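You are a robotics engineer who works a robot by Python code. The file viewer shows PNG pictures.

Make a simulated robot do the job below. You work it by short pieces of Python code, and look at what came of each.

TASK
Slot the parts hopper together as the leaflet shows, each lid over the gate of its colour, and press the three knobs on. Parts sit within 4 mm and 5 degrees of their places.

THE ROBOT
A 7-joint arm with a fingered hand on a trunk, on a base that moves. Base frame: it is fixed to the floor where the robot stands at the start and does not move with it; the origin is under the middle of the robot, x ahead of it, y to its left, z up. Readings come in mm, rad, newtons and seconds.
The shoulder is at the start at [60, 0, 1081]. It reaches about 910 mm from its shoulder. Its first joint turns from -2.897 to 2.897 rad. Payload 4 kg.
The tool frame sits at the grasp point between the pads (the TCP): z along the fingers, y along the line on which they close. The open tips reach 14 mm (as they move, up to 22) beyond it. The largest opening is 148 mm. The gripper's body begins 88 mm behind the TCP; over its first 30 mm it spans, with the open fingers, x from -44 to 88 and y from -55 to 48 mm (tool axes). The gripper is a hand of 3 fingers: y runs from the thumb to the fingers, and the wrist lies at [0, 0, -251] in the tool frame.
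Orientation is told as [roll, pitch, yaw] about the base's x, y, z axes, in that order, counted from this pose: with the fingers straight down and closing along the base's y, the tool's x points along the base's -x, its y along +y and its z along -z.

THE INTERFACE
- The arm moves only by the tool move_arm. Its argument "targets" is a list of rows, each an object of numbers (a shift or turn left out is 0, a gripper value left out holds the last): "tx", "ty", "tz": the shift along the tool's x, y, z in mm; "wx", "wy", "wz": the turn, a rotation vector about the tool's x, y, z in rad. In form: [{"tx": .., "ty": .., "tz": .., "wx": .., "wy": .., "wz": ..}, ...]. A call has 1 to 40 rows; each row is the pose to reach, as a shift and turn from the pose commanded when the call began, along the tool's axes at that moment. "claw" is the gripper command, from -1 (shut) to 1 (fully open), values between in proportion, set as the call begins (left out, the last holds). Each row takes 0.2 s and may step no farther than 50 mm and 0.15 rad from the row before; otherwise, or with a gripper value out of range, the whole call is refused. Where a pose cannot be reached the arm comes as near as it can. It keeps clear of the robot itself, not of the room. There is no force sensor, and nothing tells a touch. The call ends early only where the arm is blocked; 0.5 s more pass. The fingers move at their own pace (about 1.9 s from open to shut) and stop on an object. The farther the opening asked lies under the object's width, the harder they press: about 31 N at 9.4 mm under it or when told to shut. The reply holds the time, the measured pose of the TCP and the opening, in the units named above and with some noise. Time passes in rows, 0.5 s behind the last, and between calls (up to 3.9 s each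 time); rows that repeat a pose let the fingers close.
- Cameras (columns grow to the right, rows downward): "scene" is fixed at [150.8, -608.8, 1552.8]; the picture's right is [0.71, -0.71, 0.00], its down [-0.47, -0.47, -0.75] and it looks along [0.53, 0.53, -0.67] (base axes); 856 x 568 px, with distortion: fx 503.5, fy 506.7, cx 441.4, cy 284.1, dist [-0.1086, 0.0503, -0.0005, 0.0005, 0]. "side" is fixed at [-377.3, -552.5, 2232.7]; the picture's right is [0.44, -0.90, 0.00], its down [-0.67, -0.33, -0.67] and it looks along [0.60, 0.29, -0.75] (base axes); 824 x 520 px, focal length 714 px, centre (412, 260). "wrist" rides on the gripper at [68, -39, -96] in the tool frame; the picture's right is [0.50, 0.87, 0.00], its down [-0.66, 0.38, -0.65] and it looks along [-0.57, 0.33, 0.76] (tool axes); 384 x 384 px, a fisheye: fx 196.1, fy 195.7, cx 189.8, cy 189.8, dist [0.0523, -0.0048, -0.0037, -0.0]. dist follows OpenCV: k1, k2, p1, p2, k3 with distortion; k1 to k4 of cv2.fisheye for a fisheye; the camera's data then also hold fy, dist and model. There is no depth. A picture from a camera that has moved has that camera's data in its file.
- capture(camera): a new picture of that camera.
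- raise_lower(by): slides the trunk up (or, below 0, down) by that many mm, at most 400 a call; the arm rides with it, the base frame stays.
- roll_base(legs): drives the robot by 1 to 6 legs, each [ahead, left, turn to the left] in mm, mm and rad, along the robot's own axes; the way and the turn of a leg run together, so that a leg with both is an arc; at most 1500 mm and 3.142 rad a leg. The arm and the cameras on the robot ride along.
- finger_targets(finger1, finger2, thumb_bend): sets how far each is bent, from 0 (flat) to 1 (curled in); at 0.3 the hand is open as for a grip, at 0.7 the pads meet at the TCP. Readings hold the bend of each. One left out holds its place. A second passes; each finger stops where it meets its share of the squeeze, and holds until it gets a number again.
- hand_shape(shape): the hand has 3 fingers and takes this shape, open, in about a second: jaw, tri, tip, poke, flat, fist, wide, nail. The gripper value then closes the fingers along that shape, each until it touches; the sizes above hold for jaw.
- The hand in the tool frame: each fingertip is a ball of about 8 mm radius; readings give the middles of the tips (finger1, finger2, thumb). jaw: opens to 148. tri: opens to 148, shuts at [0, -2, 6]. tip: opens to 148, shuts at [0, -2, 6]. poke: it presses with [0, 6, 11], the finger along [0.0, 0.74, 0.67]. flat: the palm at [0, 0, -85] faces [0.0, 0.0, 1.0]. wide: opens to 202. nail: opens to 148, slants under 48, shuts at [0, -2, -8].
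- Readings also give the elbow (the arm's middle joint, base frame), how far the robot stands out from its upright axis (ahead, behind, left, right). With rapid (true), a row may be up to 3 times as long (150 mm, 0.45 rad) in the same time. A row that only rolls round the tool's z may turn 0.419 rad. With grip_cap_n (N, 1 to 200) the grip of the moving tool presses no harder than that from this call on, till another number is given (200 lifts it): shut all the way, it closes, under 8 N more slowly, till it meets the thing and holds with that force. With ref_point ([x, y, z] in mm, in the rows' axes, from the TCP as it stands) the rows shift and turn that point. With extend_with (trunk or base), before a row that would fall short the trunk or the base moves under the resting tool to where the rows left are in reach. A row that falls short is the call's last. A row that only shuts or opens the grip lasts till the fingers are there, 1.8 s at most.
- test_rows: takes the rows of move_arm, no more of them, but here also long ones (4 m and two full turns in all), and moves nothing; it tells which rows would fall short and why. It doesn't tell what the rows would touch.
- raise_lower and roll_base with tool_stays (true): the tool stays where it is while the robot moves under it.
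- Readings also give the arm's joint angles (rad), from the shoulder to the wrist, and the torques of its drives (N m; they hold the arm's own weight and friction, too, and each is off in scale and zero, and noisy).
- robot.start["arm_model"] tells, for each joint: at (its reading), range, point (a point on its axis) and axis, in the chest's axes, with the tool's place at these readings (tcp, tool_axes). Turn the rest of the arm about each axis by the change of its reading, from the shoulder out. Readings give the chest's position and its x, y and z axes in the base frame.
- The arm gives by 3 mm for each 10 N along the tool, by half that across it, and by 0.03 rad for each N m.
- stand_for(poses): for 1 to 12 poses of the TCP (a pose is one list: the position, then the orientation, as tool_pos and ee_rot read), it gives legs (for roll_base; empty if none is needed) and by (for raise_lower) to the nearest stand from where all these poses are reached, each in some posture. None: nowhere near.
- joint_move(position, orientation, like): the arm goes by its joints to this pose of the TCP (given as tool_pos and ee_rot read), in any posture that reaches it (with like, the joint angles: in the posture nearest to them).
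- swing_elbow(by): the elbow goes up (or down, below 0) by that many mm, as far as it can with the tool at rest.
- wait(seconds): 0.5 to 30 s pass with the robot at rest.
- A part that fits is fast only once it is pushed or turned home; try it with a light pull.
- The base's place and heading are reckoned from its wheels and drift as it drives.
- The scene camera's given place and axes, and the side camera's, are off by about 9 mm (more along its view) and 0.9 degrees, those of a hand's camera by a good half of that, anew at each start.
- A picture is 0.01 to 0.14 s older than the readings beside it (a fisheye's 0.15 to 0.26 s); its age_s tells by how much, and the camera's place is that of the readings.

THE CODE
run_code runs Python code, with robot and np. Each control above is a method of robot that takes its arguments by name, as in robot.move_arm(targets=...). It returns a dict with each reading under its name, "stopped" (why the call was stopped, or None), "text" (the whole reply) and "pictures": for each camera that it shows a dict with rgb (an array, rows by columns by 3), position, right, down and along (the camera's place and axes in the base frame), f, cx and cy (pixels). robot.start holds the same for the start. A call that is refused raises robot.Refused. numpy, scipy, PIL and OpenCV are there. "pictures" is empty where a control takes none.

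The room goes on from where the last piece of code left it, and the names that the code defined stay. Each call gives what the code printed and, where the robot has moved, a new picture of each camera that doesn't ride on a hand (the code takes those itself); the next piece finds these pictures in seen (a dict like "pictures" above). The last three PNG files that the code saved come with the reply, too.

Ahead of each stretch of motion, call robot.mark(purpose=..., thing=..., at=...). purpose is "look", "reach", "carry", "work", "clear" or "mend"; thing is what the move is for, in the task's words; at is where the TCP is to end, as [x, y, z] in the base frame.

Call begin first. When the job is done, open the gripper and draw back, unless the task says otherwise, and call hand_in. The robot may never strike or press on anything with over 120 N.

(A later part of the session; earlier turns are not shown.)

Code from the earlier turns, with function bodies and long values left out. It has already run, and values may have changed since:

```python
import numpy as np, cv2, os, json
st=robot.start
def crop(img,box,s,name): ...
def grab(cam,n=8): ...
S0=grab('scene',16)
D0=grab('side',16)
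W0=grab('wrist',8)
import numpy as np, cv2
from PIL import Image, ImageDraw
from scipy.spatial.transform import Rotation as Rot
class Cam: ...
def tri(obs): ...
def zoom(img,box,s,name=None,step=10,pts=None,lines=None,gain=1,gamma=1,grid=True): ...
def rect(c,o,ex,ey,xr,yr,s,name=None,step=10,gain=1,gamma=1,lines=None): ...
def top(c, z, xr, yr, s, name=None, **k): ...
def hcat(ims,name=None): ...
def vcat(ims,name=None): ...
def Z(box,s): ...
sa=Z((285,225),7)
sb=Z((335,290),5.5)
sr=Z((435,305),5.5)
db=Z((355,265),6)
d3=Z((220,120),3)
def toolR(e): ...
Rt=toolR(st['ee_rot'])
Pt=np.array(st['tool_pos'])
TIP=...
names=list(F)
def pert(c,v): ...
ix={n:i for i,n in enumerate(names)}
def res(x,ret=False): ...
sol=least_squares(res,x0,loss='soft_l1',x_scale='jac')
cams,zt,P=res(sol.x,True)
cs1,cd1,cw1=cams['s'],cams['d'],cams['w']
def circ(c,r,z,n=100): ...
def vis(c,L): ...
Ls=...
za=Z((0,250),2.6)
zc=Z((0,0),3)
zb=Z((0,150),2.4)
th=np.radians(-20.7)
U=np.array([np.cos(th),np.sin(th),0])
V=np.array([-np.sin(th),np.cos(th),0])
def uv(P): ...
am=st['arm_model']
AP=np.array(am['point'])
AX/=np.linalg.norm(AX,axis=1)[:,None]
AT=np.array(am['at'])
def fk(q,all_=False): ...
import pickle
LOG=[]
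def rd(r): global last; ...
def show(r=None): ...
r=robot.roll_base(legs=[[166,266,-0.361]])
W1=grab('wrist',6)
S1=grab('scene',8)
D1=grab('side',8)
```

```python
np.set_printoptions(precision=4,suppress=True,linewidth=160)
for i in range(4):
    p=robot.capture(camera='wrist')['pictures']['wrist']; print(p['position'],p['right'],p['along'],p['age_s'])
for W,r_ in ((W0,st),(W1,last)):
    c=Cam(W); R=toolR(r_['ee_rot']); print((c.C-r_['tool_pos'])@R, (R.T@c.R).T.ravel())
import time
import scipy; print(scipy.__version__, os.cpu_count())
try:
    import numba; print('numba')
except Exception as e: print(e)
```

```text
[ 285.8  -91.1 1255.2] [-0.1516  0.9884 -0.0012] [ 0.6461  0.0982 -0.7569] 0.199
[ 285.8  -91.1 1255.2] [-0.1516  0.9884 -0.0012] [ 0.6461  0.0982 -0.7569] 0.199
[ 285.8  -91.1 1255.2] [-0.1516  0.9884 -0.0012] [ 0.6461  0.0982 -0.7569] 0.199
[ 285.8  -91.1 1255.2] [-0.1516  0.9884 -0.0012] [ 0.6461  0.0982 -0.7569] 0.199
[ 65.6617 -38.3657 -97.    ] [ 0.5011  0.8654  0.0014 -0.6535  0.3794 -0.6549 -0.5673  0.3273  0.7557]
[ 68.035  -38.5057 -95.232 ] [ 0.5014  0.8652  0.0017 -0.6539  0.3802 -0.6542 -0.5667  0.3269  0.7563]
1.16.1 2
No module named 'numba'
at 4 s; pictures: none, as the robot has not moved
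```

```python
a=robot.capture(camera='wrist')['pictures']['wrist']['rgb'].astype(float); b=robot.capture(camera='wrist')['pictures']['wrist']['rgb'].astype(float); print('noise',np.std(a-b))
lib2=r'''
from scipy.ndimage import map_coordinates, gaussian_filter
import scipy.sparse as sp, scipy.sparse.linalg as spl
def rv(v): return cv2.Rodrigues(np.asarray(v,float))[0]
def Rz(a): c,s=np.cos(a),np.sin(a); return np.array([[c,-s,0],[s,c,0],[0,0,1.]])
def logR(R): return Rot.from_matrix(R).as_rotvec()
TH=np.radians(-20.7); RTW=Rz(-TH)   # robot frame -> table frame
CAMP=np.array([68,-38.8,-96.]); _R=np.array([[0.5,0.866,0],[-0.6545,0.378,-0.6549],[-0.567,0.3274,0.7559]]).T
_u,_,_v=np.linalg.svd(_R); CAMR=_u@_v
# ---------- solids
def prism(poly,y0,y1):
    """polygon in (x,z), counter-clockwise, convex, extruded along y"""
    n=len(poly); Vs=np.array([[p[0],y,p[1]] for y in (y0,y1) for p in poly],float)
    Fs=[list(range(n)),list(range(2*n-1,n-1,-1))]+[[i,i+n,(i+1)%n+n,(i+1)%n] for i in range(n)]
    return Vs,Fs
def box(x0,x1,y0,y1,z0,z1): return prism([(x0,z0),(x1,z0),(x1,z1),(x0,z1)],y0,y1)
def cyl(r,z0,z1,n=16,r1=None,c=(0,0)):
    a=np.arange(n)*2*np.pi/n; r1=r if r1 is None else r1
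    Vs=np.r_[np.c_[c[0]+r*np.cos(a),c[1]+r*np.sin(a),np.full(n,z0)],np.c_[c[0]+r1*np.cos(a),c[1]+r1*np.sin(a),np.full(n,z1)]]
    return Vs,[list(range(n)),list(range(2*n-1,n-1,-1))]+[[i,i+n,(i+1)%n+n,(i+1)%n] for i in range(n)]
def planes(S):
    Vs,Fs=S; c=Vs.mean(0); N=[];D=[]
    for f in Fs:
        n=np.cross(Vs[f[1]]-Vs[f[0]],Vs[f[2]]-Vs[f[1]]); n/=np.linalg.norm(n)+1e-12
        if n@(Vs[f[0]]-c)<0: n=-n
        N.append(n); D.append(n@Vs[f[0]])
    return np.array(N),np.array(D)
_EC={}
def sedges(S):
    Vs,Fs=S; k=len(Vs)
    if k not in _EC:
        E={}
        for fi,f in enumerate(Fs):
            for i in range(len(f)): E.setdefault(tuple(sorted((f[i],f[(i+1)%len(f)]))),[]).append(fi)
        _EC[k]=(np.array(list(E.keys())),np.array(list(E.values())))
    return _EC[k]
def alledges(solids,extra=()):
    L=[S[0][sedges(S)[0]] for S in solids]
    if len(extra): L.append(np.array(extra,float))
    return np.concatenate(L)
def rectE(x0,x1,y0,y1,z): return [[[x0,y0,z],[x1,y0,z]],[[x1,y0,z],[x1,y1,z]],[[x1,y1,z],[x0,y1,z]],[[x0,y1,z],[x0,y0,z]]]
SH={}
def sh_base(p):
    lx,ly,h,s0,s1,sw,pit,p0,p1,pw=p; ex=[]
    for i in range(4): y=(i-1.5)*pit; ex+=rectE(s0,s1,y-sw/2,y+sw/2,h)
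    for i in range(3): y=(i-1)*pit; ex+=rectE(p0,p1,y-pw/2,y+pw/2,h)
    return [box(-lx/2,lx/2,-ly/2,ly/2,0,h)],ex
def sh_ramp(p):
    lx,ly,h0,h1,f0,f1,ft,fz=p; zz=lambda x:h0+(h1-h0)*(x+lx/2)/lx
    return [prism([(-lx/2,0),(lx/2,0),(lx/2,h1),(-lx/2,h0)],-ly/2,ly/2),prism([(f0,zz(f0)),(f1,zz(f1)),(f1,fz),(f0,fz)],-ft/2,ft/2)],[]
def sh_box(p): return [box(-p[0]/2,p[0]/2,-p[1]/2,p[1]/2,0,p[2])],[]
def sh_panel(p): return [box(-p[0]/2,p[0]/2,-p[1]/2,p[1]/2,-p[2],0)],[]   # origin at the top
def sh_lid(p): return [box(-p[0]/2,p[0]/2,-p[1]/2,p[1]/2,-p[2],0)],[]
def sh_knob(p): return [cyl(p[0],-p[2],0),cyl(p[1],-p[3],-p[2])],[]
SH.update(base=sh_base,ramp=sh_ramp,rackW=sh_box,rackP=sh_box,back=sh_panel,gate=sh_panel,lip=sh_panel,lid=sh_lid,knob=sh_knob)
PAR={}; PRI={}; OBJ={}; PIC={}; GRP={}
def setpar(n,v,sd,mean=None):
    PAR[n]=np.array(v,float); PRI[n]=(np.array(v if mean is None else mean,float),np.ones(len(v))*np.array(sd,float))
def addobj(n,kind,pose,sd=(20,20,0.05,0.0005,0.0005,0.2),frame='table'):
    """pose: x,y,z,rx,ry,yaw; frame: table (z over the table top), tool, or another object's name"""
    OBJ[n]=dict(kind=kind,frame=frame); setpar('o:'+n,pose,sd)
def objdeps(n):
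    f=OBJ[n]['frame']
    return ['o:'+n]+(['zt'] if f=='table' else [] if f=='tool' else objdeps(f))
def objpose(n):
    p=PAR['o:'+n]; R=Rz(p[5])@rv([p[3],p[4],0]); t=p[:3].copy(); f=OBJ[n]['frame']
    if f=='table':
        z=PAR['zt']; Rt=rv([z[1],z[2],0]); c=np.array([550,200,0.]); return Rt@R,Rt@(t-c)+c+[0,0,z[0]]
    if f=='tool': F=np.diag([-1.,1,-1]); return F@R,F@t
    R0,t0=objpose(f); return R0@R,R0@t+t0
def standT(s):
    p=PAR['st%d'%s]; R=Rz(p[2])@rv([p[4],p[5],0]); c=np.array([550,200,900.]); return R@RTW,c-R@c+[p[0],p[1],p[3]]
def toolpose(k):
    P=PIC[k]; Rs,ts=standT(P['stand']); d=PAR['p:'+k]
    return rv(d[3:])@Rs@P['R'],Rs@P['t']+ts+d[:3]
def camdeps(k,tool=False):
    P=PIC[k]
    if P['cam']=='wrist': return ['he','wi'] if tool else ['he','wi','st%d'%P['stand'],'p:'+k]
    return ['c:'+P['cam']]+(['st%d'%P['stand'],'p:'+P['twin']] if tool else [])
def getcam(k,tool=False):
    P=PIC[k]; c=P['c0'].copy()
    if P['cam']=='wrist':
        h=PAR['he']; c.R=rv(h[3:])@CAMR; c.C=CAMP+h[:3]; w=PAR['wi']; c.fx*=1+w[0]; c.fy*=1+w[0]; c.cx+=w[1]; c.cy+=w[2]
        if not tool: R,t=toolpose(k); c.R=R@c.R; c.C=R@c.C+t
    else:
        h=PAR['c:'+P['cam']]; c.R=RTW@rv(h[3:])@c.R; c.C=RTW@(c.C+h[:3])
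        if tool: R,t=toolpose(P['twin']); c.R=R.T@c.R; c.C=R.T@(c.C-t)
    return c
def intool(n):
    f=OBJ[n]['frame']; return True if f=='tool' else False if f=='table' else intool(f)
def addpic(k,p,cam,r,stand,objs,twin=None):
    c=Cam(p); R=toolR(r['ee_rot']); t=np.array(r['tool_pos'],float)
    PIC[k]=dict(cam=cam,c0=c,R=R,t=t,stand=stand,objs=list(objs),tips=np.array(r['fingertips']),twin=twin,rd=r)
    PIC[k]['sm']=gaussian_filter(np.asarray(p['rgbf'],np.float32),(0.5,0.5,0))
    if cam=='wrist':
        Rc=c.R@CAMR.T; PIC[k]['R']=rv(0.4*logR(Rc@R.T))@R; PIC[k]['t']=t+0.1*(c.C-R@CAMP-t)
        setpar('p:'+k,np.zeros(6),[.35,.35,.35,.001,.001,.001])
def geom(n): 
    k=OBJ[n]['kind']; return SH[k](PAR['s:'+k])
def worldsolids(k,names):
    out=[]
    for n in names:
        R,t=objpose(n)
        if intool(n): Rt,tt=toolpose(PIC[k]['twin'] or k); R,t=Rt@R,Rt@t+tt
        for S in geom(n)[0]: out.append((n,(S[0]@R.T+t,S[1])))
    return out
def hit(C,Ps,S,margin=0.0,tol=0.6):
    N,D=planes(S); d=Ps-C; L=np.linalg.norm(d,axis=1); d=d/L[:,None]
    den=d@N.T; num=D+margin-N@C
    with np.errstate(divide='ignore',invalid='ignore'): t=num/den
    t0=np.max(np.where(den<0,t,0),1); t1=np.min(np.where(den>0,t,1e9),1)
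    return (t0<t1-1e-6)&(t0<L-tol)&(np.minimum(t1,L)-t0>0.05)
def fingerpts(tips):
    out=[]
    for tp in tips:
        r=np.hypot(tp[0],tp[1]); 
        out.append(fingerchain(tp))
    return out
FDIR=np.array([[0.866,0.5,0],[-0.866,0.5,0],[0,-1,0]])
def fingerchain(tp,i):
    d=FDIR[i]; b=d*40+[0,0,-88]; v=tp-b; L=np.linalg.norm(v); v=v/L
    n=d-(d@v)*v; n/=np.linalg.norm(n); bow=0.5*np.sqrt(max(108**2-L**2,0))*0.8
    return np.array([b,b+v*L*0.52+n*bow,b+v*L*0.82+n*bow*0.6,tp])
def handmask(k,Ps,C,extra=2.0):
    P=PIC[k]; kk=P['twin'] or k
    if kk not in PIC or PIC[kk]['cam']!='wrist': return np.zeros(len(Ps),bool)
    R,t=toolpose(kk); Q=(Ps-t)@R; c=(C-t)@R; d=Q-c; L=np.linalg.norm(d,axis=1); d=d/L[:,None]; m=np.zeros(len(Ps),bool)
    balls=[]
    for i,tp in enumerate(PIC[kk]['tips']):
        ch=fingerchain(tp,i)
        for a,b,r in ((ch[0],ch[1],10.5),(ch[1],ch[2],10),(ch[2],ch[3],8.5)):
            for s in np.linspace(0,1,8): balls.append((a+(b-a)*s,r+extra))
    if P['cam']!='wrist':
        balls+=[(np.array([0,0,-z*1.]),58) for z in range(115,300,25)]+[(CAMP,22),(CAMP*[.7,.7,1.15],18)]
    for p,r in balls:
        s=d@(p-c); e=np.sum((p-c)**2)-s*s
        m|=(e<r*r)&(s>0)&(s<L+2)
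    return m
def samples(k,n,sp_=3.0,solids=None):
    tl=intool(n); c=getcam(k); R,t=objpose(n)
    if tl: Rt,tt=toolpose(PIC[k]['twin'] or k); R,t=Rt@R,Rt@t+tt
    so,ex=geom(n); E=alledges(so,ex); Ew=E@R.T+t; ok=np.ones(len(E),bool); Cl=(c.C-t)@R; j=0
    for S in so:
        ei,ef=sedges(S); N,D=planes(S); fr=(N@Cl-D)>0; f=fr[ef]; cs_=np.sum(N[ef[:,0]]*N[ef[:,1]],1)
        ok[j:j+len(ei)]=np.where(cs_>0.9,f[:,0]!=f[:,1],f.any(1)); j+=len(ei)
    if OBJ[n]['kind'] in EOK: ok&=EOK[OBJ[n]['kind']](E)
    I=[];T=[]
    uvE=c.proj(Ew); Lp=np.linalg.norm(uvE[:,1]-uvE[:,0],axis=1); short=OBJ[n]['kind']=='knob'
    for i in np.nonzero(ok)[0]:
        if Lp[i]>900: continue
        if Lp[i]<5:
            if (short and Lp[i]>0.7) or Lp[i]>3.2: I.append(i);T.append(.5)
            continue
        m=int(max(1,(Lp[i]-3)//sp_)); e=min(2/Lp[i],.5)
        for s in (np.linspace(e,1-e,m) if m>1 else [.5]): I.append(i);T.append(s)
    if not I: return None
    I=np.array(I);T=np.array(T); Ps=Ew[I,0]*(1-T[:,None])+Ew[I,1]*T[:,None]
    uv=c.proj(Ps); dirs=Ew[I,1]-Ew[I,0]; dirs/=np.linalg.norm(dirs,axis=1)[:,None]; tg=c.proj(Ps+dirs*0.2)-uv; tg/=np.linalg.norm(tg,axis=1)[:,None]+1e-12
    H,W=c.img.shape[:2]; v=(uv[:,0]>4)&(uv[:,0]<W-5)&(uv[:,1]>4)&(uv[:,1]<H-5)&(((Ps-c.C)@c.R)[:,2]>10)
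    if PIC[k]['cam']=='wrist': v&=(uv[:,1]<298)&(np.hypot(uv[:,0]-190,uv[:,1]-190)<222)
    for m_,S in (solids or worldsolids(k,PIC[k]['objs'])):
        if m_==n: v&=~hit(c.C,Ps,S,-0.05,0.3)
        else:
            v&=~hit(c.C,Ps,S,-0.3,0.3)
    v&=~handmask(k,Ps,c.C)
    for bx in PIC[k].get('mask',[]): v&=~((uv[:,0]>bx[0])&(uv[:,0]<bx[2])&(uv[:,1]>bx[1])&(uv[:,1]<bx[3]))
    return I[v],T[v],uv[v],tg[v]
EOK={}
def measure(k,n,rng=3.0,solids=None,thr=5.0):
    s=samples(k,n,solids=solids); GRP.pop((k,n),None)
    if s is None or len(s[0])==0: return
    I,T,uv,tg=s; nr=np.c_[-tg[:,1],tg[:,0]]; off=np.arange(-rng-0.75,rng+0.76,0.25); sm=PIC[k]['sm']
    prof=0
    for a in (-1,0,1):
        Q=(uv[:,None]+tg[:,None]*a+nr[:,None]*off[None,:,None]).astype(np.float32)
        prof=prof+np.stack([map_coordinates(PIC[k].setdefault('sp%d'%ch,__import__('scipy.ndimage').ndimage.spline_filter(sm[...,ch],3,output=np.float32)) if 'sp%d'%ch not in PIC[k] else PIC[k]['sp%d'%ch],[Q[...,1],Q[...,0]],order=3,prefilter=False,mode='nearest') for ch in range(3)],-1)/3
    g=np.linalg.norm(prof[:,2:]-prof[:,:-2],axis=2)/0.5; o=off[1:-1]
    mx=(g[:,1:-1]>=g[:,:-2])&(g[:,1:-1]>g[:,2:])&(g[:,1:-1]>thr)
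    sc=np.where(mx,np.sqrt(g[:,1:-1])*np.exp(-0.5*(o[1:-1]/(0.55*rng))**2),0); j=sc.argmax(1)+1; ok=sc.max(1)>0; r=np.arange(len(j))
    a,b,c=g[r,j-1],g[r,j],g[r,j+1]; d=o[j]+0.25*0.5*(a-c)/np.minimum(a-2*b+c,-1e-9)
    # down-weight samples that have another edge of the same part close by
    dd=uv[:,None]-uv[None]; dn=np.abs(np.sum(dd*nr[:,None],2)); dt=np.abs(np.sum(dd*tg[:,None],2)); par=np.abs(tg@tg.T)>0.9
    near=np.where((I[:,None]!=I[None])&par&(dt<2.5)&(dn>0.05),dn,99).min(1)
    w=np.clip(b/25,0.25,1)*np.clip((near-0.5)/3.0,0.15,1)
    if ok.sum()>=3: GRP[(k,n)]=dict(I=I[ok],T=T[ok],uv=(uv+nr*d[:,None])[ok],nr=nr[ok],w=w[ok],tot=len(I))
def measpic(k,rng=3.0,only=None):
    so=worldsolids(k,PIC[k]['objs'])
    for n in PIC[k]['objs']:
        if only is None or n in only: measure(k,n,rng,so)
def gpts(k,n):
    G=GRP[(k,n)]; E=alledges(*geom(n)); return E[G['I'],0]*(1-G['T'][:,None])+E[G['I'],1]*G['T'][:,None]
def gres(k,n,L=None,c=None,pose=None):
    G=GRP[(k,n)]; L=gpts(k,n) if L is None else L; R,t=pose or objpose(n); c=c or getcam(k,intool(n))
    return np.sum((c.proj(L@R.T+t)-G['uv'])*G['nr'],1)
XRES={}   # name -> (deps, fn): further residuals, already weighted
def solve(free=None,groups=None,it=4,hub=0.4,verbose=False,fixed=(),cov=False):
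    groups=list(GRP) if groups is None else [g for g in groups if g in GRP]
    def deps(k,n): return camdeps(k,intool(n)),objdeps(n),['s:'+OBJ[n]['kind']]
    names=[]
    for g in groups: names+=sum(deps(*g),[])
    for dn,f in XRES.values(): names+=[d for d in dn]
    names=[n for n in dict.fromkeys(names) if (free is None or n in free) and n not in fixed]
    off={}; N=0
    for n in names: off[n]=N; N+=len(PAR[n])
    for _ in range(it):
        H=np.zeros((N,N)); b=np.zeros(N); tot=0; cnt=0
        for k,n in groups:
            dc,do,ds=deps(k,n)
            if not any(d in off for d in dc+do+ds): continue
            tl=intool(n); L=gpts(k,n); c=getcam(k,tl); po=objpose(n); r=gres(k,n,L,c,po); J=[]; ix=[]
            for typ,dl in enumerate((dc,do,ds)):
                for d in dl:
                    if d not in off: continue
                    for i in range(len(PAR[d])):
                        sd=PRI[d][1][i]
                        if sd<1e-7: continue
                        h=1e-5; PAR[d][i]+=h
                        r2=gres(k,n,L,getcam(k,tl),po) if typ==0 else gres(k,n,L,c,None) if typ==1 else gres(k,n,None,c,po)
                        PAR[d][i]-=h; J.append((r2-r)/h); ix.append(off[d]+i)
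            if not J: continue
            J=np.array(J).T; G=GRP[(k,n)]
            cntE=np.bincount(G['I'])[G['I']]
            w=G['w']**2/(1+(r/hub)**2)/(0.25**2)/(1+cntE/6.)*PIC[k].get('wt',1)
            H[np.ix_(ix,ix)]+=J.T@(J*w[:,None]); b[ix]-=J.T@(w*r); tot+=np.sum(np.minimum(r*r,1)); cnt+=len(r)
        for dn,f in XRES.values():
            if not any(d in off for d in dn): continue
            r=np.atleast_1d(f()); J=[];ix=[]
            for d in dict.fromkeys(dn):
                if d not in off: continue
                for i in range(len(PAR[d])):
                    PAR[d][i]+=1e-5; J.append((np.atleast_1d(f())-r)/1e-5); PAR[d][i]-=1e-5; ix.append(off[d]+i)
            J=np.array(J).T; H[np.ix_(ix,ix)]+=J.T@J; b[ix]-=J.T@r
        for n in names:
            m,sd=PRI[n]; sd=np.maximum(sd,1e-7); s=slice(off[n],off[n]+len(m)); H[s,s]+=np.diag(1/sd**2); b[s]-=(PAR[n]-m)/sd**2
        D=1/np.sqrt(np.diag(H)); Hs=H*D[:,None]*D[None]; dx=D*np.linalg.solve(Hs,b*D)
        for n in names: PAR[n]+=dx[off[n]:off[n]+len(PAR[n])]
        if verbose: print('rms',np.sqrt(tot/max(cnt,1)),cnt)
    if cov:
        sd=D*np.sqrt(np.diag(np.linalg.inv(Hs))); return {n:sd[off[n]:off[n]+len(PAR[n])] for n in names}
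def view(k,box_=None,s=3,name=None,objs=None,gamma=1,gain=1,meas=False):
    c=getcam(k); H,W=c.img.shape[:2]; box_=box_ or (0,0,W,H); im=zoom(c.imgf,box_,s,step=20 if s>4 else 50,gamma=gamma,gain=gain); d=ImageDraw.Draw(im)
    so=worldsolids(k,PIC[k]['objs'])
    for n in (PIC[k]['objs'] if objs is None else objs):
        q=samples(k,n,1.5 if s>4 else 2.0,so)
        if q is None: continue
        for p in q[2]: u,v=(p[0]-box_[0])*s,(p[1]-box_[1])*s; d.rectangle([u-.5,v-.5,u+.5,v+.5],fill=(0,255,255))
        if meas and (k,n) in GRP:
            for p in GRP[(k,n)]['uv']: u,v=(p[0]-box_[0])*s,(p[1]-box_[1])*s; d.rectangle([u-.5,v-.5,u+.5,v+.5],fill=(255,0,0))
    if name: im.save(name)
    return im
def stats(ks=None):
    for k in (ks or PIC):
        print(k,' '.join('%s:%d/%d/%.2f'%(n,len(G['I']),G['tot'],np.median(np.abs(gres(k,n)))) for (kk,n),G in GRP.items() if kk==k))
'''
open('lib2.py','w').write(lib2)
P_pts={n:P[ix[n]].copy() for n in names}; sol0=sol.x[:18].copy()
exec(lib2)
Q={n:RTW@p for n,p in P_pts.items()}
np.set_printoptions(precision=2,suppress=True,linewidth=170)
setpar('zt',[796.4,0,0],[10,.002,.002])
setpar('st1',[0,0,0,0,0,0],[0,0,0,0,0,0]); setpar('st0',[0,0,0,0,0,0],[15,15,.02,.3,.0005,.0005])
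setpar('he',[0,0,0,0,0,0],[3.5,3.5,3.5,.006,.006,.006]); setpar('wi',[0,0,0],[.002,.5,.5])
setpar('c:scene',sol0[:6],[8,8,8,.012,.012,.012],np.zeros(6)); setpar('c:side',sol0[6:12],[8,8,8,.012,.012,.012],np.zeros(6))
PAR['he'][:3]=(cw1.C-Pt)@Rt-CAMP; PAR['he'][3:]=logR(Rt.T@cw1.R@CAMR.T); print(PAR['he'])
def ang(a,b): d=b-a; return np.arctan2(d[1],d[0])
cb=(Q['bFL']+Q['bBL']+Q['bBR']+Q['bFR'])/4; ab=ang(Q['bFR'],Q['bFL'])-np.pi/2
addobj('base','base',[cb[0],cb[1],0,0,0,ab]); print(cb,ab)
pk=(uv(cs1.onz(np.array([sa(546,753),sa(737,691),sa(826,855)]),819.6))-cb)@Rz(ab); print(pk, (np.array([Q['s4f'],Q['s4b'],Q['s1f'],Q['s1b']])-cb)@Rz(ab))
print([ (n,Q[n]) for n in ('rA1','rA2','rA3','rB1','rB2','rB3','rC1','rC2','pFR','pBR','pFL','wFR','wBR','wFL','gy1','gy2','gr1','gr2','gb1','gb2','kb2a','kb1b','w4t1','w4t2','w1t1','w1t2','k1','k2','k3')])
# fin of ramp B, lips, backs, lids
print('finB',[RTW@tri([(cs1,sb(*a)),(cd1,db(*b))])[0] for a,b in (((437,532),(594,502)),((561,492),(669,444)),((432,514),(582,491)),((553,472),(656,432)))])
print('lip',[RTW@tri([(cs1,sr(*a)),(cd1,db(*b))])[0] for a,b in (((84,323),(668,357)),((195,503),(811,480)),((211,533),(833,493)),((336,740),(981,619)),((356,768),(1008,636)),((499,1005),(1163,771)))])
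print('back',[RTW@tri([(cs1,sr(*a)),(cd1,db(*b))])[0] for a,b in (((375,55),(851,100)),((868,700),(1369,487)))])
print('ylid',uv(cs1.onz(np.array([(422.8,248.5),(461.7,249),(462.2,272),(421.6,271.3)]),808)),'rlid',uv(cd1.onz(np.array([d3(681,249),d3(774,264),d3(753,326),d3(660,308)]),808)),[Q[n] for n in('bl1','bl2','bl3','bl4')])
```

```text
noise 1.2652087285226208
[-1.29 -2.13 -0.57  0.    0.   -0.  ]
[518.47 213.67 819.6 ] -0.00018165185706542353
[[  -5.68  -51.3     0.  ]
 [  51.64  -50.41    0.  ]
 [  52.21 -117.98    0.  ]] [[ -69.51 -125.69   -0.09]
 [  70.38 -127.47    0.03]
 [ -70.14  131.38    0.03]
 [  70.58  130.45    0.11]]
[('rA1', array([419.3 , -82.43, 815.44])), ('rA2', array([487.24, -88.89, 811.85])), ('rA3', array([426.8 , -24.73, 851.07])), ('rB1', array([536.75,   2.28, 851.05])), ('rB2', array([534.73, -64.6 , 851.05])), ('rB3', array([592.21, -65.66, 812.42])), ('rC1', array([658.48,  86.45, 850.93])), ('rC2', array([714.9 ,  47.3 , 851.03])), ('pFR', array([ 616.23, -254.98,  813.24])), ('pBR', array([ 745.01, -255.8 ,  813.31])), ('pFL', array([615.57,  18.64, 813.3 ])), ('wFR', array([609.68, 456.76, 814.09])), ('wBR', array([769.73, 458.38, 814.13])), ('wFL', array([607.74, 631.89, 813.91])), ('gy1', array([ 679.55, -169.98,  886.77])), ('gy2', array([ 678.98, -248.86,  886.75])), ('gr1', array([680.2 , -79.86, 886.83])), ('gr2', array([ 678.84, -158.8 ,  886.77])), ('gb1', array([679.44,  10.11, 886.82])), ('gb2', array([679.03, -68.45, 886.75])), ('kb2a', array([727.62, -82.51, 923.16])), ('kb1b', array([726.48, -70.48, 926.19])), ('w4t1', array([664.  , 478.98, 941.19])), ('w4t2', array([757.98, 477.23, 941.22])), ('w1t1', array([664.3 , 611.78, 941.22])), ('w1t2', array([757.44, 608.01, 941.22])), ('k1', array([580.33, 464.65, 811.39])),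 ('k2', array([947.66, 491.55, 811.49])), ('k3', array([ 540.15, -190.93,  811.3 ]))]
finB [array([541.18, -35.45, 871.48]), array([581.71, -35.97, 870.35]), array([542.62, -27.69, 869.68]), array([582.33, -28.41, 870.46])]
lip [array([627.48,   6.82, 841.29]), array([627.97, -70.9 , 839.04]), array([627.98, -82.36, 840.11]), array([ 630.03, -158.01,  834.1 ]), array([ 627.55, -172.58,  842.09]), array([ 631.31, -247.2 ,  831.16])]
back [array([727.82,   8.26, 920.15]), array([ 734.36, -245.46,  911.4 ])]
ylid [[731.19 375.61 808.  ]
 [815.63 336.31 808.  ]
 [778.77 259.74 808.  ]
 [695.58 299.17 808.  ]] rlid [[913.96 358.85 808.  ]
 [963.65 284.27 808.  ]
 [890.57 241.5  808.  ]
 [844.44 316.57 808.  ]] [array([444.65, 512.05, 808.11]), array([525.5 , 524.06, 808.24]), array([537.23, 433.62, 808.19]), array([457.  , 422.29, 808.32])]
at 4 s; pictures: none, as the robot has not moved
```

```python
def sh_wall(p):
    # x from the wall's middle; origin at the top of the tall part
    L,t,H,xt,hf,xs,hs,rh,rw,gw,xl,xg,xb,hb=p
    so=[box(xt,L/2,-t/2,t/2,-H,0),prism([(xs,-H),(xt,-H),(xt,-hs),(xs,-hf)],-t/2,t/2),box(-L/2,xs,-t/2,t/2,-H,-hf)]
    for xc,z1 in ((xl,-hf),(xg,0),(xb,0)):
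        for s in (-1,1):
            x=xc+s*(gw+rw)/2; so.append(box(x-rw/2,x+rw/2,-t/2-rh,t/2+rh,-hb,z1))
    return so,[]
SH['wall']=sh_wall
setpar('s:base',[162,299,23.2,-70,70.4,7,86,-7,52.5,68.5],3); setpar('s:ramp',[58,67,15.5,55,-22,18,8,74],3)
setpar('s:rackW',[160,175,17.5],4); setpar('s:rackP',[130,274,17],4)
setpar('s:back',[6,79,126],[1,2,0.001]); setpar('s:gate',[6,79,86],[1,2,0.001]); setpar('s:lip',[6,79,36],[1,2,0.001])
setpar('s:lid',[92,83,4],[3,3,1]); setpar('s:knob',[10,8,4,15],1.5)
setpar('s:wall',[140,6,141,-25,90,-50,68,3,3,7,-62,-18,63,124],[2,1,.001,3,4,5,5,1,1,1,3,3,3,.001])
flat=(20,20,0.02,0.0003,0.0003,0.3)
addobj('rampA','ramp',[456.5,-57.2,0,0,0,np.radians(83)],flat); addobj('rampB','ramp',[564.7,-32,0,0,0,np.radians(178.5)],flat)
a=np.radians(-124.7); addobj('rampC','ramp',[686.7-29*np.cos(a),66.9-29*np.sin(a),0,0,0,a],flat)
addobj('rackW','rackW',[689,544.5,0,0,0,0],flat); addobj('rackP','rackP',[680.5,-118.3,0,0,0,0],flat)
stand=(3,3,3,0.01,0.01,0.01)
for i,y in enumerate((89,0,-89)):
    addobj('back%d'%i,'back',[47,y,127,0,0,0],stand,'rackP'); addobj('gate'+'BRY'[i],'gate',[-1,y-1,90.4,0,0,0],stand,'rackP'); addobj('lip%d'%i,'lip',[-53,y-2,44,0,0,0],stand,'rackP')
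for i in range(4): addobj('wall%d'%i,'wall',[0,-66+44*i,145,0,0,0],stand,'rackW')
lidsd=(20,20,2,0.001,0.001,0.3)
addobj('lidB','lid',[491,473,11.8,0,0,np.radians(97.8)],lidsd); addobj('lidY','lid',[755.3,317.7,11.8,0,0,np.radians(-25.2)],lidsd); addobj('lidR','lid',[903,300.3,11.8,0,0,np.radians(-57)],lidsd)
for n in ('k1','k2','k3'): addobj(n,'knob',[Q[n][0],Q[n][1],15,0,0,0],(20,20,2,0,0,0))
ALL=list(OBJ)
addpic('W0',W0,'wrist',st,0,ALL); addpic('S0',S0,'scene',st,0,ALL,'W0'); addpic('D0',D0,'side',st,0,ALL,'W0')
addpic('W1',W1,'wrist',last,1,ALL); addpic('S1',S1,'scene',last,1,ALL,'W1'); addpic('D1',D1,'side',last,1,ALL,'W1')
del PIC['S0'],PIC['D0']
view('S1',(280,140,620,520),3,'a.png'); view('W1',(20,60,320,290),4,'b.png'); view('D1',(270,140,600,430),3.5,'c.png')
```

```text
at 4 s; pictures: a.png, b.png, c.png
```

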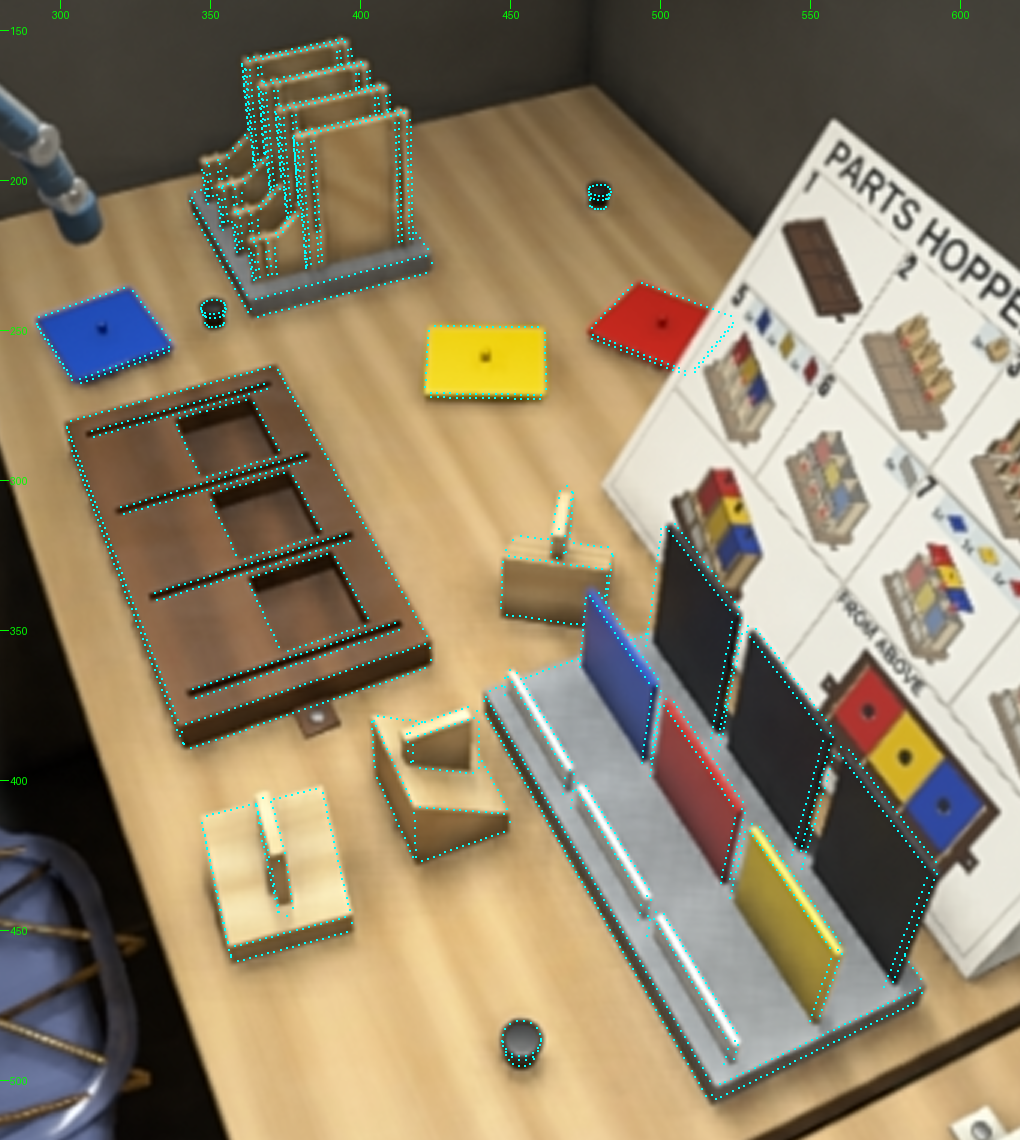

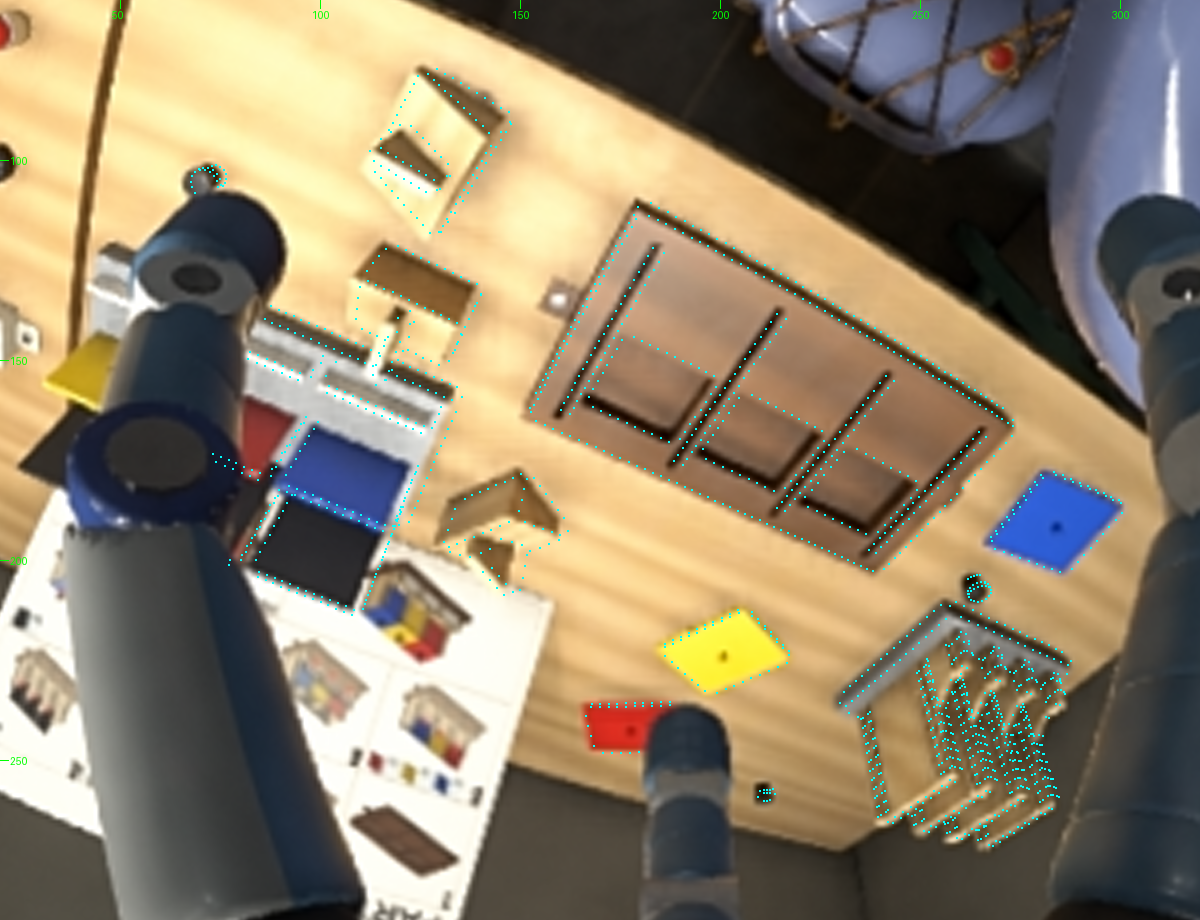

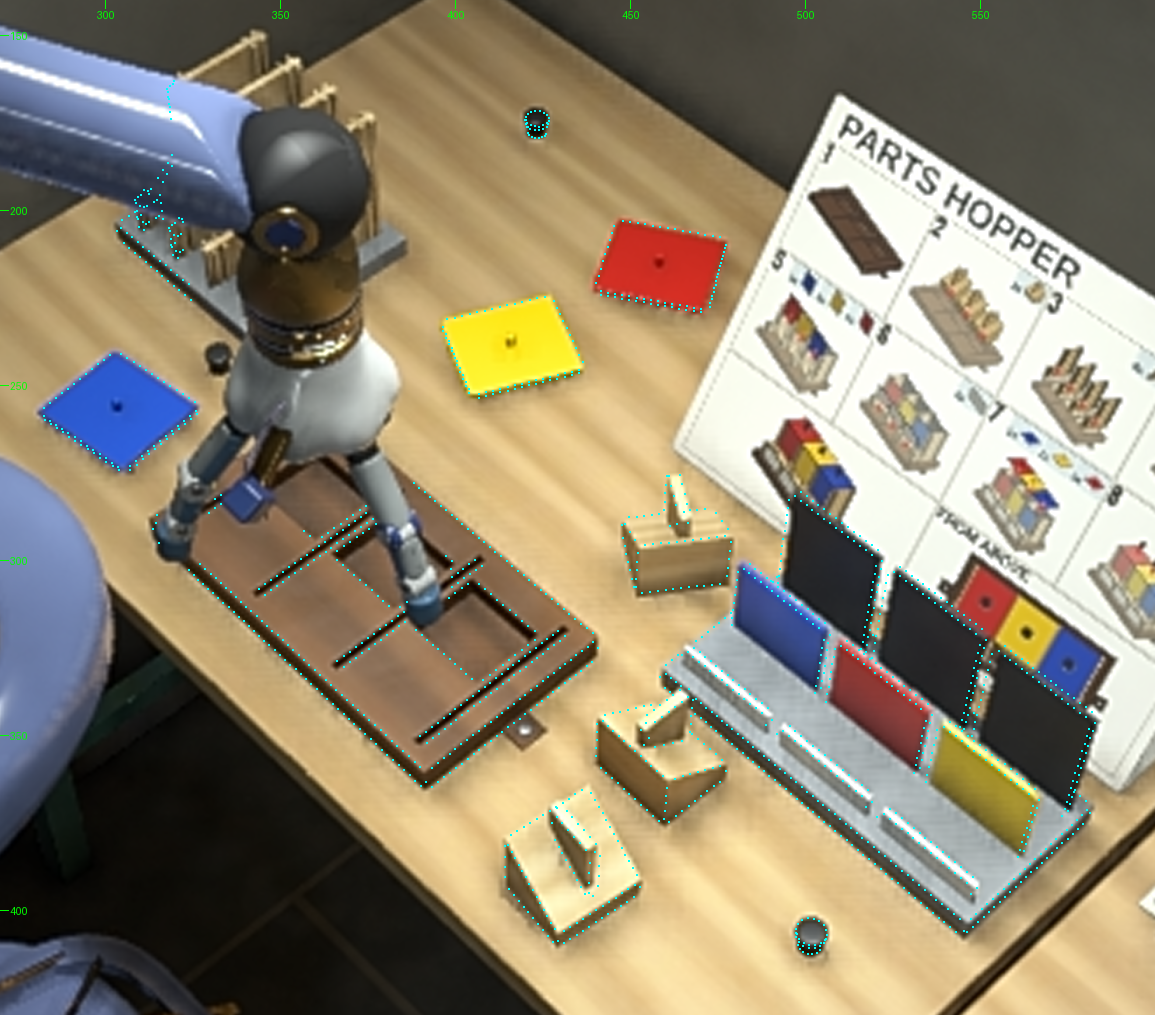

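```python
addpic('D0',D0,'side',st,0,['rackW','k1']+['wall%d'%i for i in range(4)],'W0')
PIC['D1']['objs']=[n for n in ALL if not n.startswith('wall') and n not in('rackW','k1')]
PIC['S1']['mask']=[(503,230,540,270)]
def tipres(k,i,uv_,sd):
    P_=PIC[k]; tw=P_['twin'] or k
    return (camdeps(k,True),lambda:(getcam(k,True).proj(PIC[tw]['tips'][i])-uv_)/sd)
addpic('S0',S0,'scene',st,0,[],'W0')
for kk,i,uv_ in TIP:
    k={'s':'S0','d':'D0','w':'W0'}[kk]; XRES['tip%s%d'%(k,i)]=tipres(k,i,np.array(uv_),1.2)
t0=time.time()
for rng in (3,2):
    for k in PIC: measpic(k,rng)
    solve(it=3,hub=0.7 if rng>2 else 0.4,verbose=True)
print(time.time()-t0)
stats()
def pp(*ns):
    for n in ns:
        v=PAR[n].copy()
        if n.startswith('o:') or n.startswith('p:') or n.startswith('c:') or n=='he': v[3:]=np.degrees(v[3:])
        if n.startswith('st'): v[[2,4,5]]=np.degrees(v[[2,4,5]])
        if n=='zt': v[1:]=np.degrees(v[1:])
        if n=='wi': v[0]*=100
        print(n,v)
pp(*PAR)
```

```text
rms 0.6349190506167125 5971
rms 0.52916822022954 5971
rms 0.5183468160860847 5971
rms 0.4585960783104736 5907
rms 0.44374092189105735 5907
rms 0.4444393378051001 5907
9.696919918060303
W0 base:261/261/0.13 rampA:76/78/0.15 rampB:50/50/0.22 rampC:34/35/0.21 rackW:26/26/0.09 rackP:50/50/0.09 back0:17/20/0.52 gateB:34/34/0.35 lip0:19/19/0.48 gateR:13/17/0.35 lip1:21/21/0.45 wall0:63/63/0.53 wall1:46/46/0.70 wall2:43/43/0.51 wall3:33/33/0.60 lidB:24/24/0.15 lidY:15/15/0.19 lidR:20/20/0.26 k1:22/22/0.30 k2:15/15/1.45 k3:34/34/0.19
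W1 base:336/336/0.12 rampA:66/67/0.17 rampB:48/48/0.20 rampC:41/42/0.15 rackW:47/47/0.08 rackP:43/43/0.12 back0:30/30/0.42 gateB:29/29/0.24 lip0:19/19/0.33 back1:17/18/0.95 gateR:14/18/0.21 lip1:12/12/0.31 wall0:116/116/0.45 wall1:83/84/0.44 wall2:77/77/0.45 wall3:74/74/0.52 lidB:36/36/0.14 lidY:32/32/0.13 lidR:18/18/0.20 k1:31/32/0.20 k2:16/17/0.20 k3:26/26/0.35
S1 base:450/450/0.10 rampA:97/99/0.12 rampB:91/93/0.13 rampC:62/62/0.18 rackW:70/70/0.08 rackP:166/166/0.06 back0:60/60/0.46 gateB:46/46/0.16 lip0:28/28/0.04 back1:66/66/0.45 gateR:47/47/0.09 lip1:32/32/0.05 back2:57/71/0.48 gateY:51/51/0.05 lip2:33/33/0.07 wall0:191/191/0.51 wall1:102/103/0.43 wall2:107/107/0.46 wall3:104/105/0.44 lidB:51/51/0.16 lidY:47/47/0.22 lidR:28/28/0.09 k1:35/35/0.21 k2:35/35/0.19 k3:33/33/0.51
D1 base:252/252/0.08 rampA:71/71/0.08 rampB:57/57/0.10 rampC:48/48/0.09 rackP:117/117/0.06 back0:42/42/0.40 gateB:33/33/0.30 lip0:21/21/0.16 back1:44/44/0.71 gateR:33/33/0.33 lip1:21/21/0.17 back2:44/44/0.94 gateY:35/35/0.20 lip2:23/23/0.17 lidB:48/48/0.10 lidY:47/47/0.16 lidR:45/45/0.10 k2:36/36/0.18 k3:32/32/0.30
D0 rackW:72/72/0.07 k1:35/35/0.20 wall0:159/159/0.41 wall1:131/131/0.36 wall2:128/128/0.33 wall3:117/117/0.32
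S0 
zt [796.75  -0.01  -0.06]
st1 [0. 0. 0. 0. 0. 0.]
st0 [ 0.64 -4.32  0.1  -0.01 -0.    0.  ]
he [-1.17 -1.98 -0.89  0.21  0.26 -0.01]
wi [0.02 0.   0.01]
c:scene [  8.56  -0.46 -12.59  -0.24  -0.6   -0.46]
c:side [ 3.42 -6.18 -3.47  0.09  0.54  0.1 ]
o:base [519.28 210.5    0.01   0.    -0.    -0.07]
s:base [163.66 299.9   22.51 -70.01  70.38   5.67  85.89  -6.64  51.74  68.69]
s:ramp [ 58.    67.82  17.89  56.81 -17.92  21.91   7.68  74.48]
s:rackW [159.67 176.15  17.95]
s:rackP [127.75 274.14  20.56]
s:back [  4.6   78.74 126.  ]
s:gate [ 4.13 77.78 86.  ]
s:lip [ 4.54 78.31 36.  ]
s:lid [91.36 82.51  3.57]
s:knob [10.42  8.25  3.9  15.24]
s:wall [140.39   6.41 141.   -23.98  86.66 -49.61  68.06   2.69   2.74   6.71 -61.39 -17.8   63.75 124.  ]
o:rampA [457.38 -61.93   0.    -0.     0.    82.7 ]
o:rampB [564.1  -37.23  -0.     0.     0.   178.42]
o:rampC [ 701.06   82.54   -0.      0.      0.   -124.13]
o:rackW [689.09 539.33  -0.     0.     0.    -0.04]
o:rackP [ 678.76 -124.51    0.      0.     -0.     -0.03]
o:back0 [ 50.75  90.55 124.31  -0.41  -0.07  -0.89]
o:gateB [-0.06 89.64 90.02 -0.04 -0.11 -0.33]
o:lip0 [-50.36  89.91  41.99  -0.02  -0.1   -0.08]
o:back1 [ 45.14  -2.44 131.22   0.07   0.39   0.93]
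o:gateR [ 0.1   0.13 89.36 -0.12  0.02 -0.25]
o:lip1 [-50.24  -0.54  41.64  -0.1   -0.05  -0.2 ]
o:back2 [ 46.2  -88.15 130.39  -0.17   0.14   0.42]
o:gateY [  0.13 -90.16  90.08  -0.     0.02   0.01]
o:lip2 [-50.92 -91.8   43.31  -0.01   0.01   0.08]
o:wall0 [ -1.48 -65.91 142.87   0.17   0.3   -0.13]
o:wall1 [  0.49 -22.09 143.27   0.16   0.06  -0.13]
o:wall2 [  1.2   22.05 143.39   0.2   -0.08  -0.11]
o:wall3 [  0.77  66.47 143.06   0.17  -0.17  -0.11]
o:lidB [491.78 470.44   9.51   0.     0.    97.06]
o:lidY [755.23 313.58  10.55  -0.     0.   -25.6 ]
o:lidR [901.98 295.73   9.36  -0.     0.   -60.04]
o:k1 [580.17 458.21  15.83   0.     0.     0.  ]
o:k2 [947.26 487.23  15.05   0.     0.     0.  ]
o:k3 [ 540.37 -194.99   15.6     0.      0.      0.  ]
p:W0 [ 0.   -0.   -0.01 -0.01  0.01 -0.  ]
p:W1 [-0.03  0.02  0.04  0.01 -0.   -0.  ]
at 4 s; pictures: none, as the robot has not moved
```

```python
lib3=r'''
from scipy.interpolate import PchipInterpolator
FH=np.diag([-1.,1,-1])
def meas(r=None):
    r=r or last; Rs,ts=standT(STAND); return Rs@np.array(r['tool_pos'])+ts, Rs@toolR(r['ee_rot'])@FH
def torobot(p): Rs,ts=standT(STAND); return (Rs.T@(np.asarray(p,float)-ts)).round(1).tolist()
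def ypr(R):
    y=np.arctan2(R[1,0]-R[0,1],R[0,0]+R[1,1]); t=logR(R@Rz(-y)); return np.array([t[0],t[1],y])   # tilt in table axes, yaw
def mkR(a): return rv([a[0],a[1],0])@Rz(a[2])
def wrap(a): return (a+np.pi)%(2*np.pi)-np.pi
def rows_of(path):
    p0=CMD[:3]; R0=mkR(CMD[3:])@FH; rows=[]; prev=np.zeros(3)
    for q in path:
        t=R0.T@(q[:3]-p0); w=logR(R0.T@mkR(q[3:])@FH); n=np.linalg.norm(w)
        if n>1.0:
            w2=w-w/n*2*np.pi
            if np.linalg.norm(w2-prev)<np.linalg.norm(w-prev): w=w2
        prev=w; rows.append(dict(tx=float(t[0]),ty=float(t[1]),tz=float(t[2]),wx=float(w[0]),wy=float(w[1]),wz=float(w[2])))
    return rows
def plan(wps,v=42,w=0.14,vend=None,blend=25,acc=14):
    """polyline through wps with rounded corners, eased at both ends; v mm and w rad per row"""
    W=[CMD.copy()]+[np.array(q,float) for q in wps]; k=v/w
    ln=lambda d:max(np.linalg.norm(d[:3]),k*np.linalg.norm(d[3:]))
    pts=[W[0]]
    for i in range(1,len(W)-1):
        a,b=W[i-1]-W[i],W[i+1]-W[i]; la,lb=ln(a),ln(b)
        if la<1e-6 or lb<1e-6: continue
        bl=blend[i-1] if hasattr(blend,'__len__') else blend
        A=W[i]+a*min(bl/la,.5 if i>1 else .8); B=W[i]+b*min(bl/lb,.5 if i<len(W)-2 else .8)
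        for s in np.linspace(0,1,12): pts.append(A*(1-s)**2+2*s*(1-s)*W[i]+B*s*s)
    pts.append(W[-1]); pts=np.array(pts); S=np.r_[0,np.cumsum([ln(d)+1e-9 for d in np.diff(pts,axis=0)])]; L=S[-1]
    ss=np.linspace(0,L,400); v0=min(v,acc*.7); ve=min(v,vend or v0)
    vel=np.minimum(v,np.minimum(np.sqrt(v0**2*.5+2*acc*ss),np.sqrt(ve**2*.5+2*acc*(L-ss))))
    T=np.r_[0,np.cumsum(np.diff(ss)/((vel[1:]+vel[:-1])/2))]; n=max(1,int(np.ceil(T[-1]-1e-6)))
    s=np.interp(np.arange(1,n+1)*T[-1]/n,T,ss)
    return np.stack([np.interp(s,S,pts[:,j]) for j in range(6)],1)
def run(path,claw=None,cap=None,hold=0,quiet=False):
    global CMD
    path=list(path)+[path[-1]]*hold
    while path:
        seg,path=path[:40],path[40:]; kw={}
        if claw is not None: kw['claw']=float(claw)
        if cap is not None: kw['grip_cap_n']=float(cap)
        r=rd(robot.move_arm(targets=rows_of(seg),**kw)); CMD=np.array(seg[-1],float); claw=None
        if r['stopped']:
            print('STOPPED',r['stopped']); print(r['text']); break
    if not quiet: tell()
    return r
def go(*wps,claw=None,cap=None,hold=0,quiet=False,**k): return run(plan(wps,**k),claw,cap,hold,quiet)
def mpose(r=None):
    p,R=meas(r); a=ypr(R); a[2]=CMD[5]+wrap(a[2]-CMD[5]); return np.r_[p,a]
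def dg(q): q=np.array(q,float); q[3:]=np.degrees(q[3:]); return q
def tell():
    m=mpose(); print('t %.1f'%last['clock'],'pose',dg(m),'err',dg(m-CMD),'w',last['grip_width']); print('   tips',last['fingertips'],'q',last['joint angles'],'tq',last['joint torques'],'cz',last['chest position'][2])
def claw_of(w): return 2*w/148-1
def mark(purpose,thing,p): robot.mark(purpose=purpose,thing=thing,at=torobot(p[:3]))
def test(*wps,**k):
    path=plan(wps,**k); ix=np.unique(np.linspace(0,len(path)-1,min(len(path),40)).round().astype(int))
    r=robot.test_rows(targets=rows_of(path[ix])); print(len(path),'rows:',r['text'])
NP=[1]
def snap(objs=None,n=5,fixed=False):
    NP[0]+=1; k='W%d'%NP[0]; objs=list(objs or ACTIVE)
    addpic(k,grab('wrist',n),'wrist',last,STAND,objs)
    if fixed:
        addpic('S%d'%NP[0],grab('scene',n),'scene',last,STAND,objs,k); addpic('D%d'%NP[0],grab('side',n),'side',last,STAND,objs,k)
    print('picture',k); return k
def save():
    pickle.dump(dict(PAR=PAR,PRI=PRI,OBJ=OBJ,CMD=CMD,STAND=STAND,LOG=LOG),open('state.pkl','wb'))
'''
open('lib3.py','w').write(lib3); exec(lib3)
STAND=1; ACTIVE=list(ALL)
p,R=meas(); CMD=np.r_[p,ypr(R)]; print(dg(CMD))
R,t=objpose('rampB'); g=t+R@[2,0,0]; yaw=PAR['o:rampB'][5]-np.pi
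g=g+Rz(yaw)@[0,3.9,0]
tg=np.r_[g[0],g[1],796.75+74.5,0,0,yaw]; print(dg(tg))
pre=tg+[-25,12,130,0,0,0]
test(pre)
mark('reach','ramp',tg)
go(pre,claw=claw_of(28))
k=snap(fixed=True); view(k,None,3,'a.png')
```

```text
[ 367.94   53.51 1159.9     0.      0.06   -0.67]
[562.21 -33.27 871.25   0.     0.    -1.58]
8 rows: every row is in reach
fingertips at the last pose, as now bent (base frame): [[445.0, -144.0, 995.0], [576.0, -198.0, 995.0], [464.0, -285.0, 995.0]]
t 5.8 pose [ 535.24  -22.88 1002.2     0.17    0.05   -1.65] err [-1.97 -1.61  0.95  0.17  0.05 -0.06] w 40.5
   tips [[20.9, 12.4, 5.9], [-21.5, 11.6, 6.4], [0.3, -31.8, 5.7]] q [0.454, 0.527, -0.318, 1.744, 0.202, 0.908, -2.41] tq [0.27, -14.11, -1.26, -5.18, 0.0, -0.09, -0.06] cz 1151.0
picture W2
at 6 s; pictures: scene, side, a.png
```

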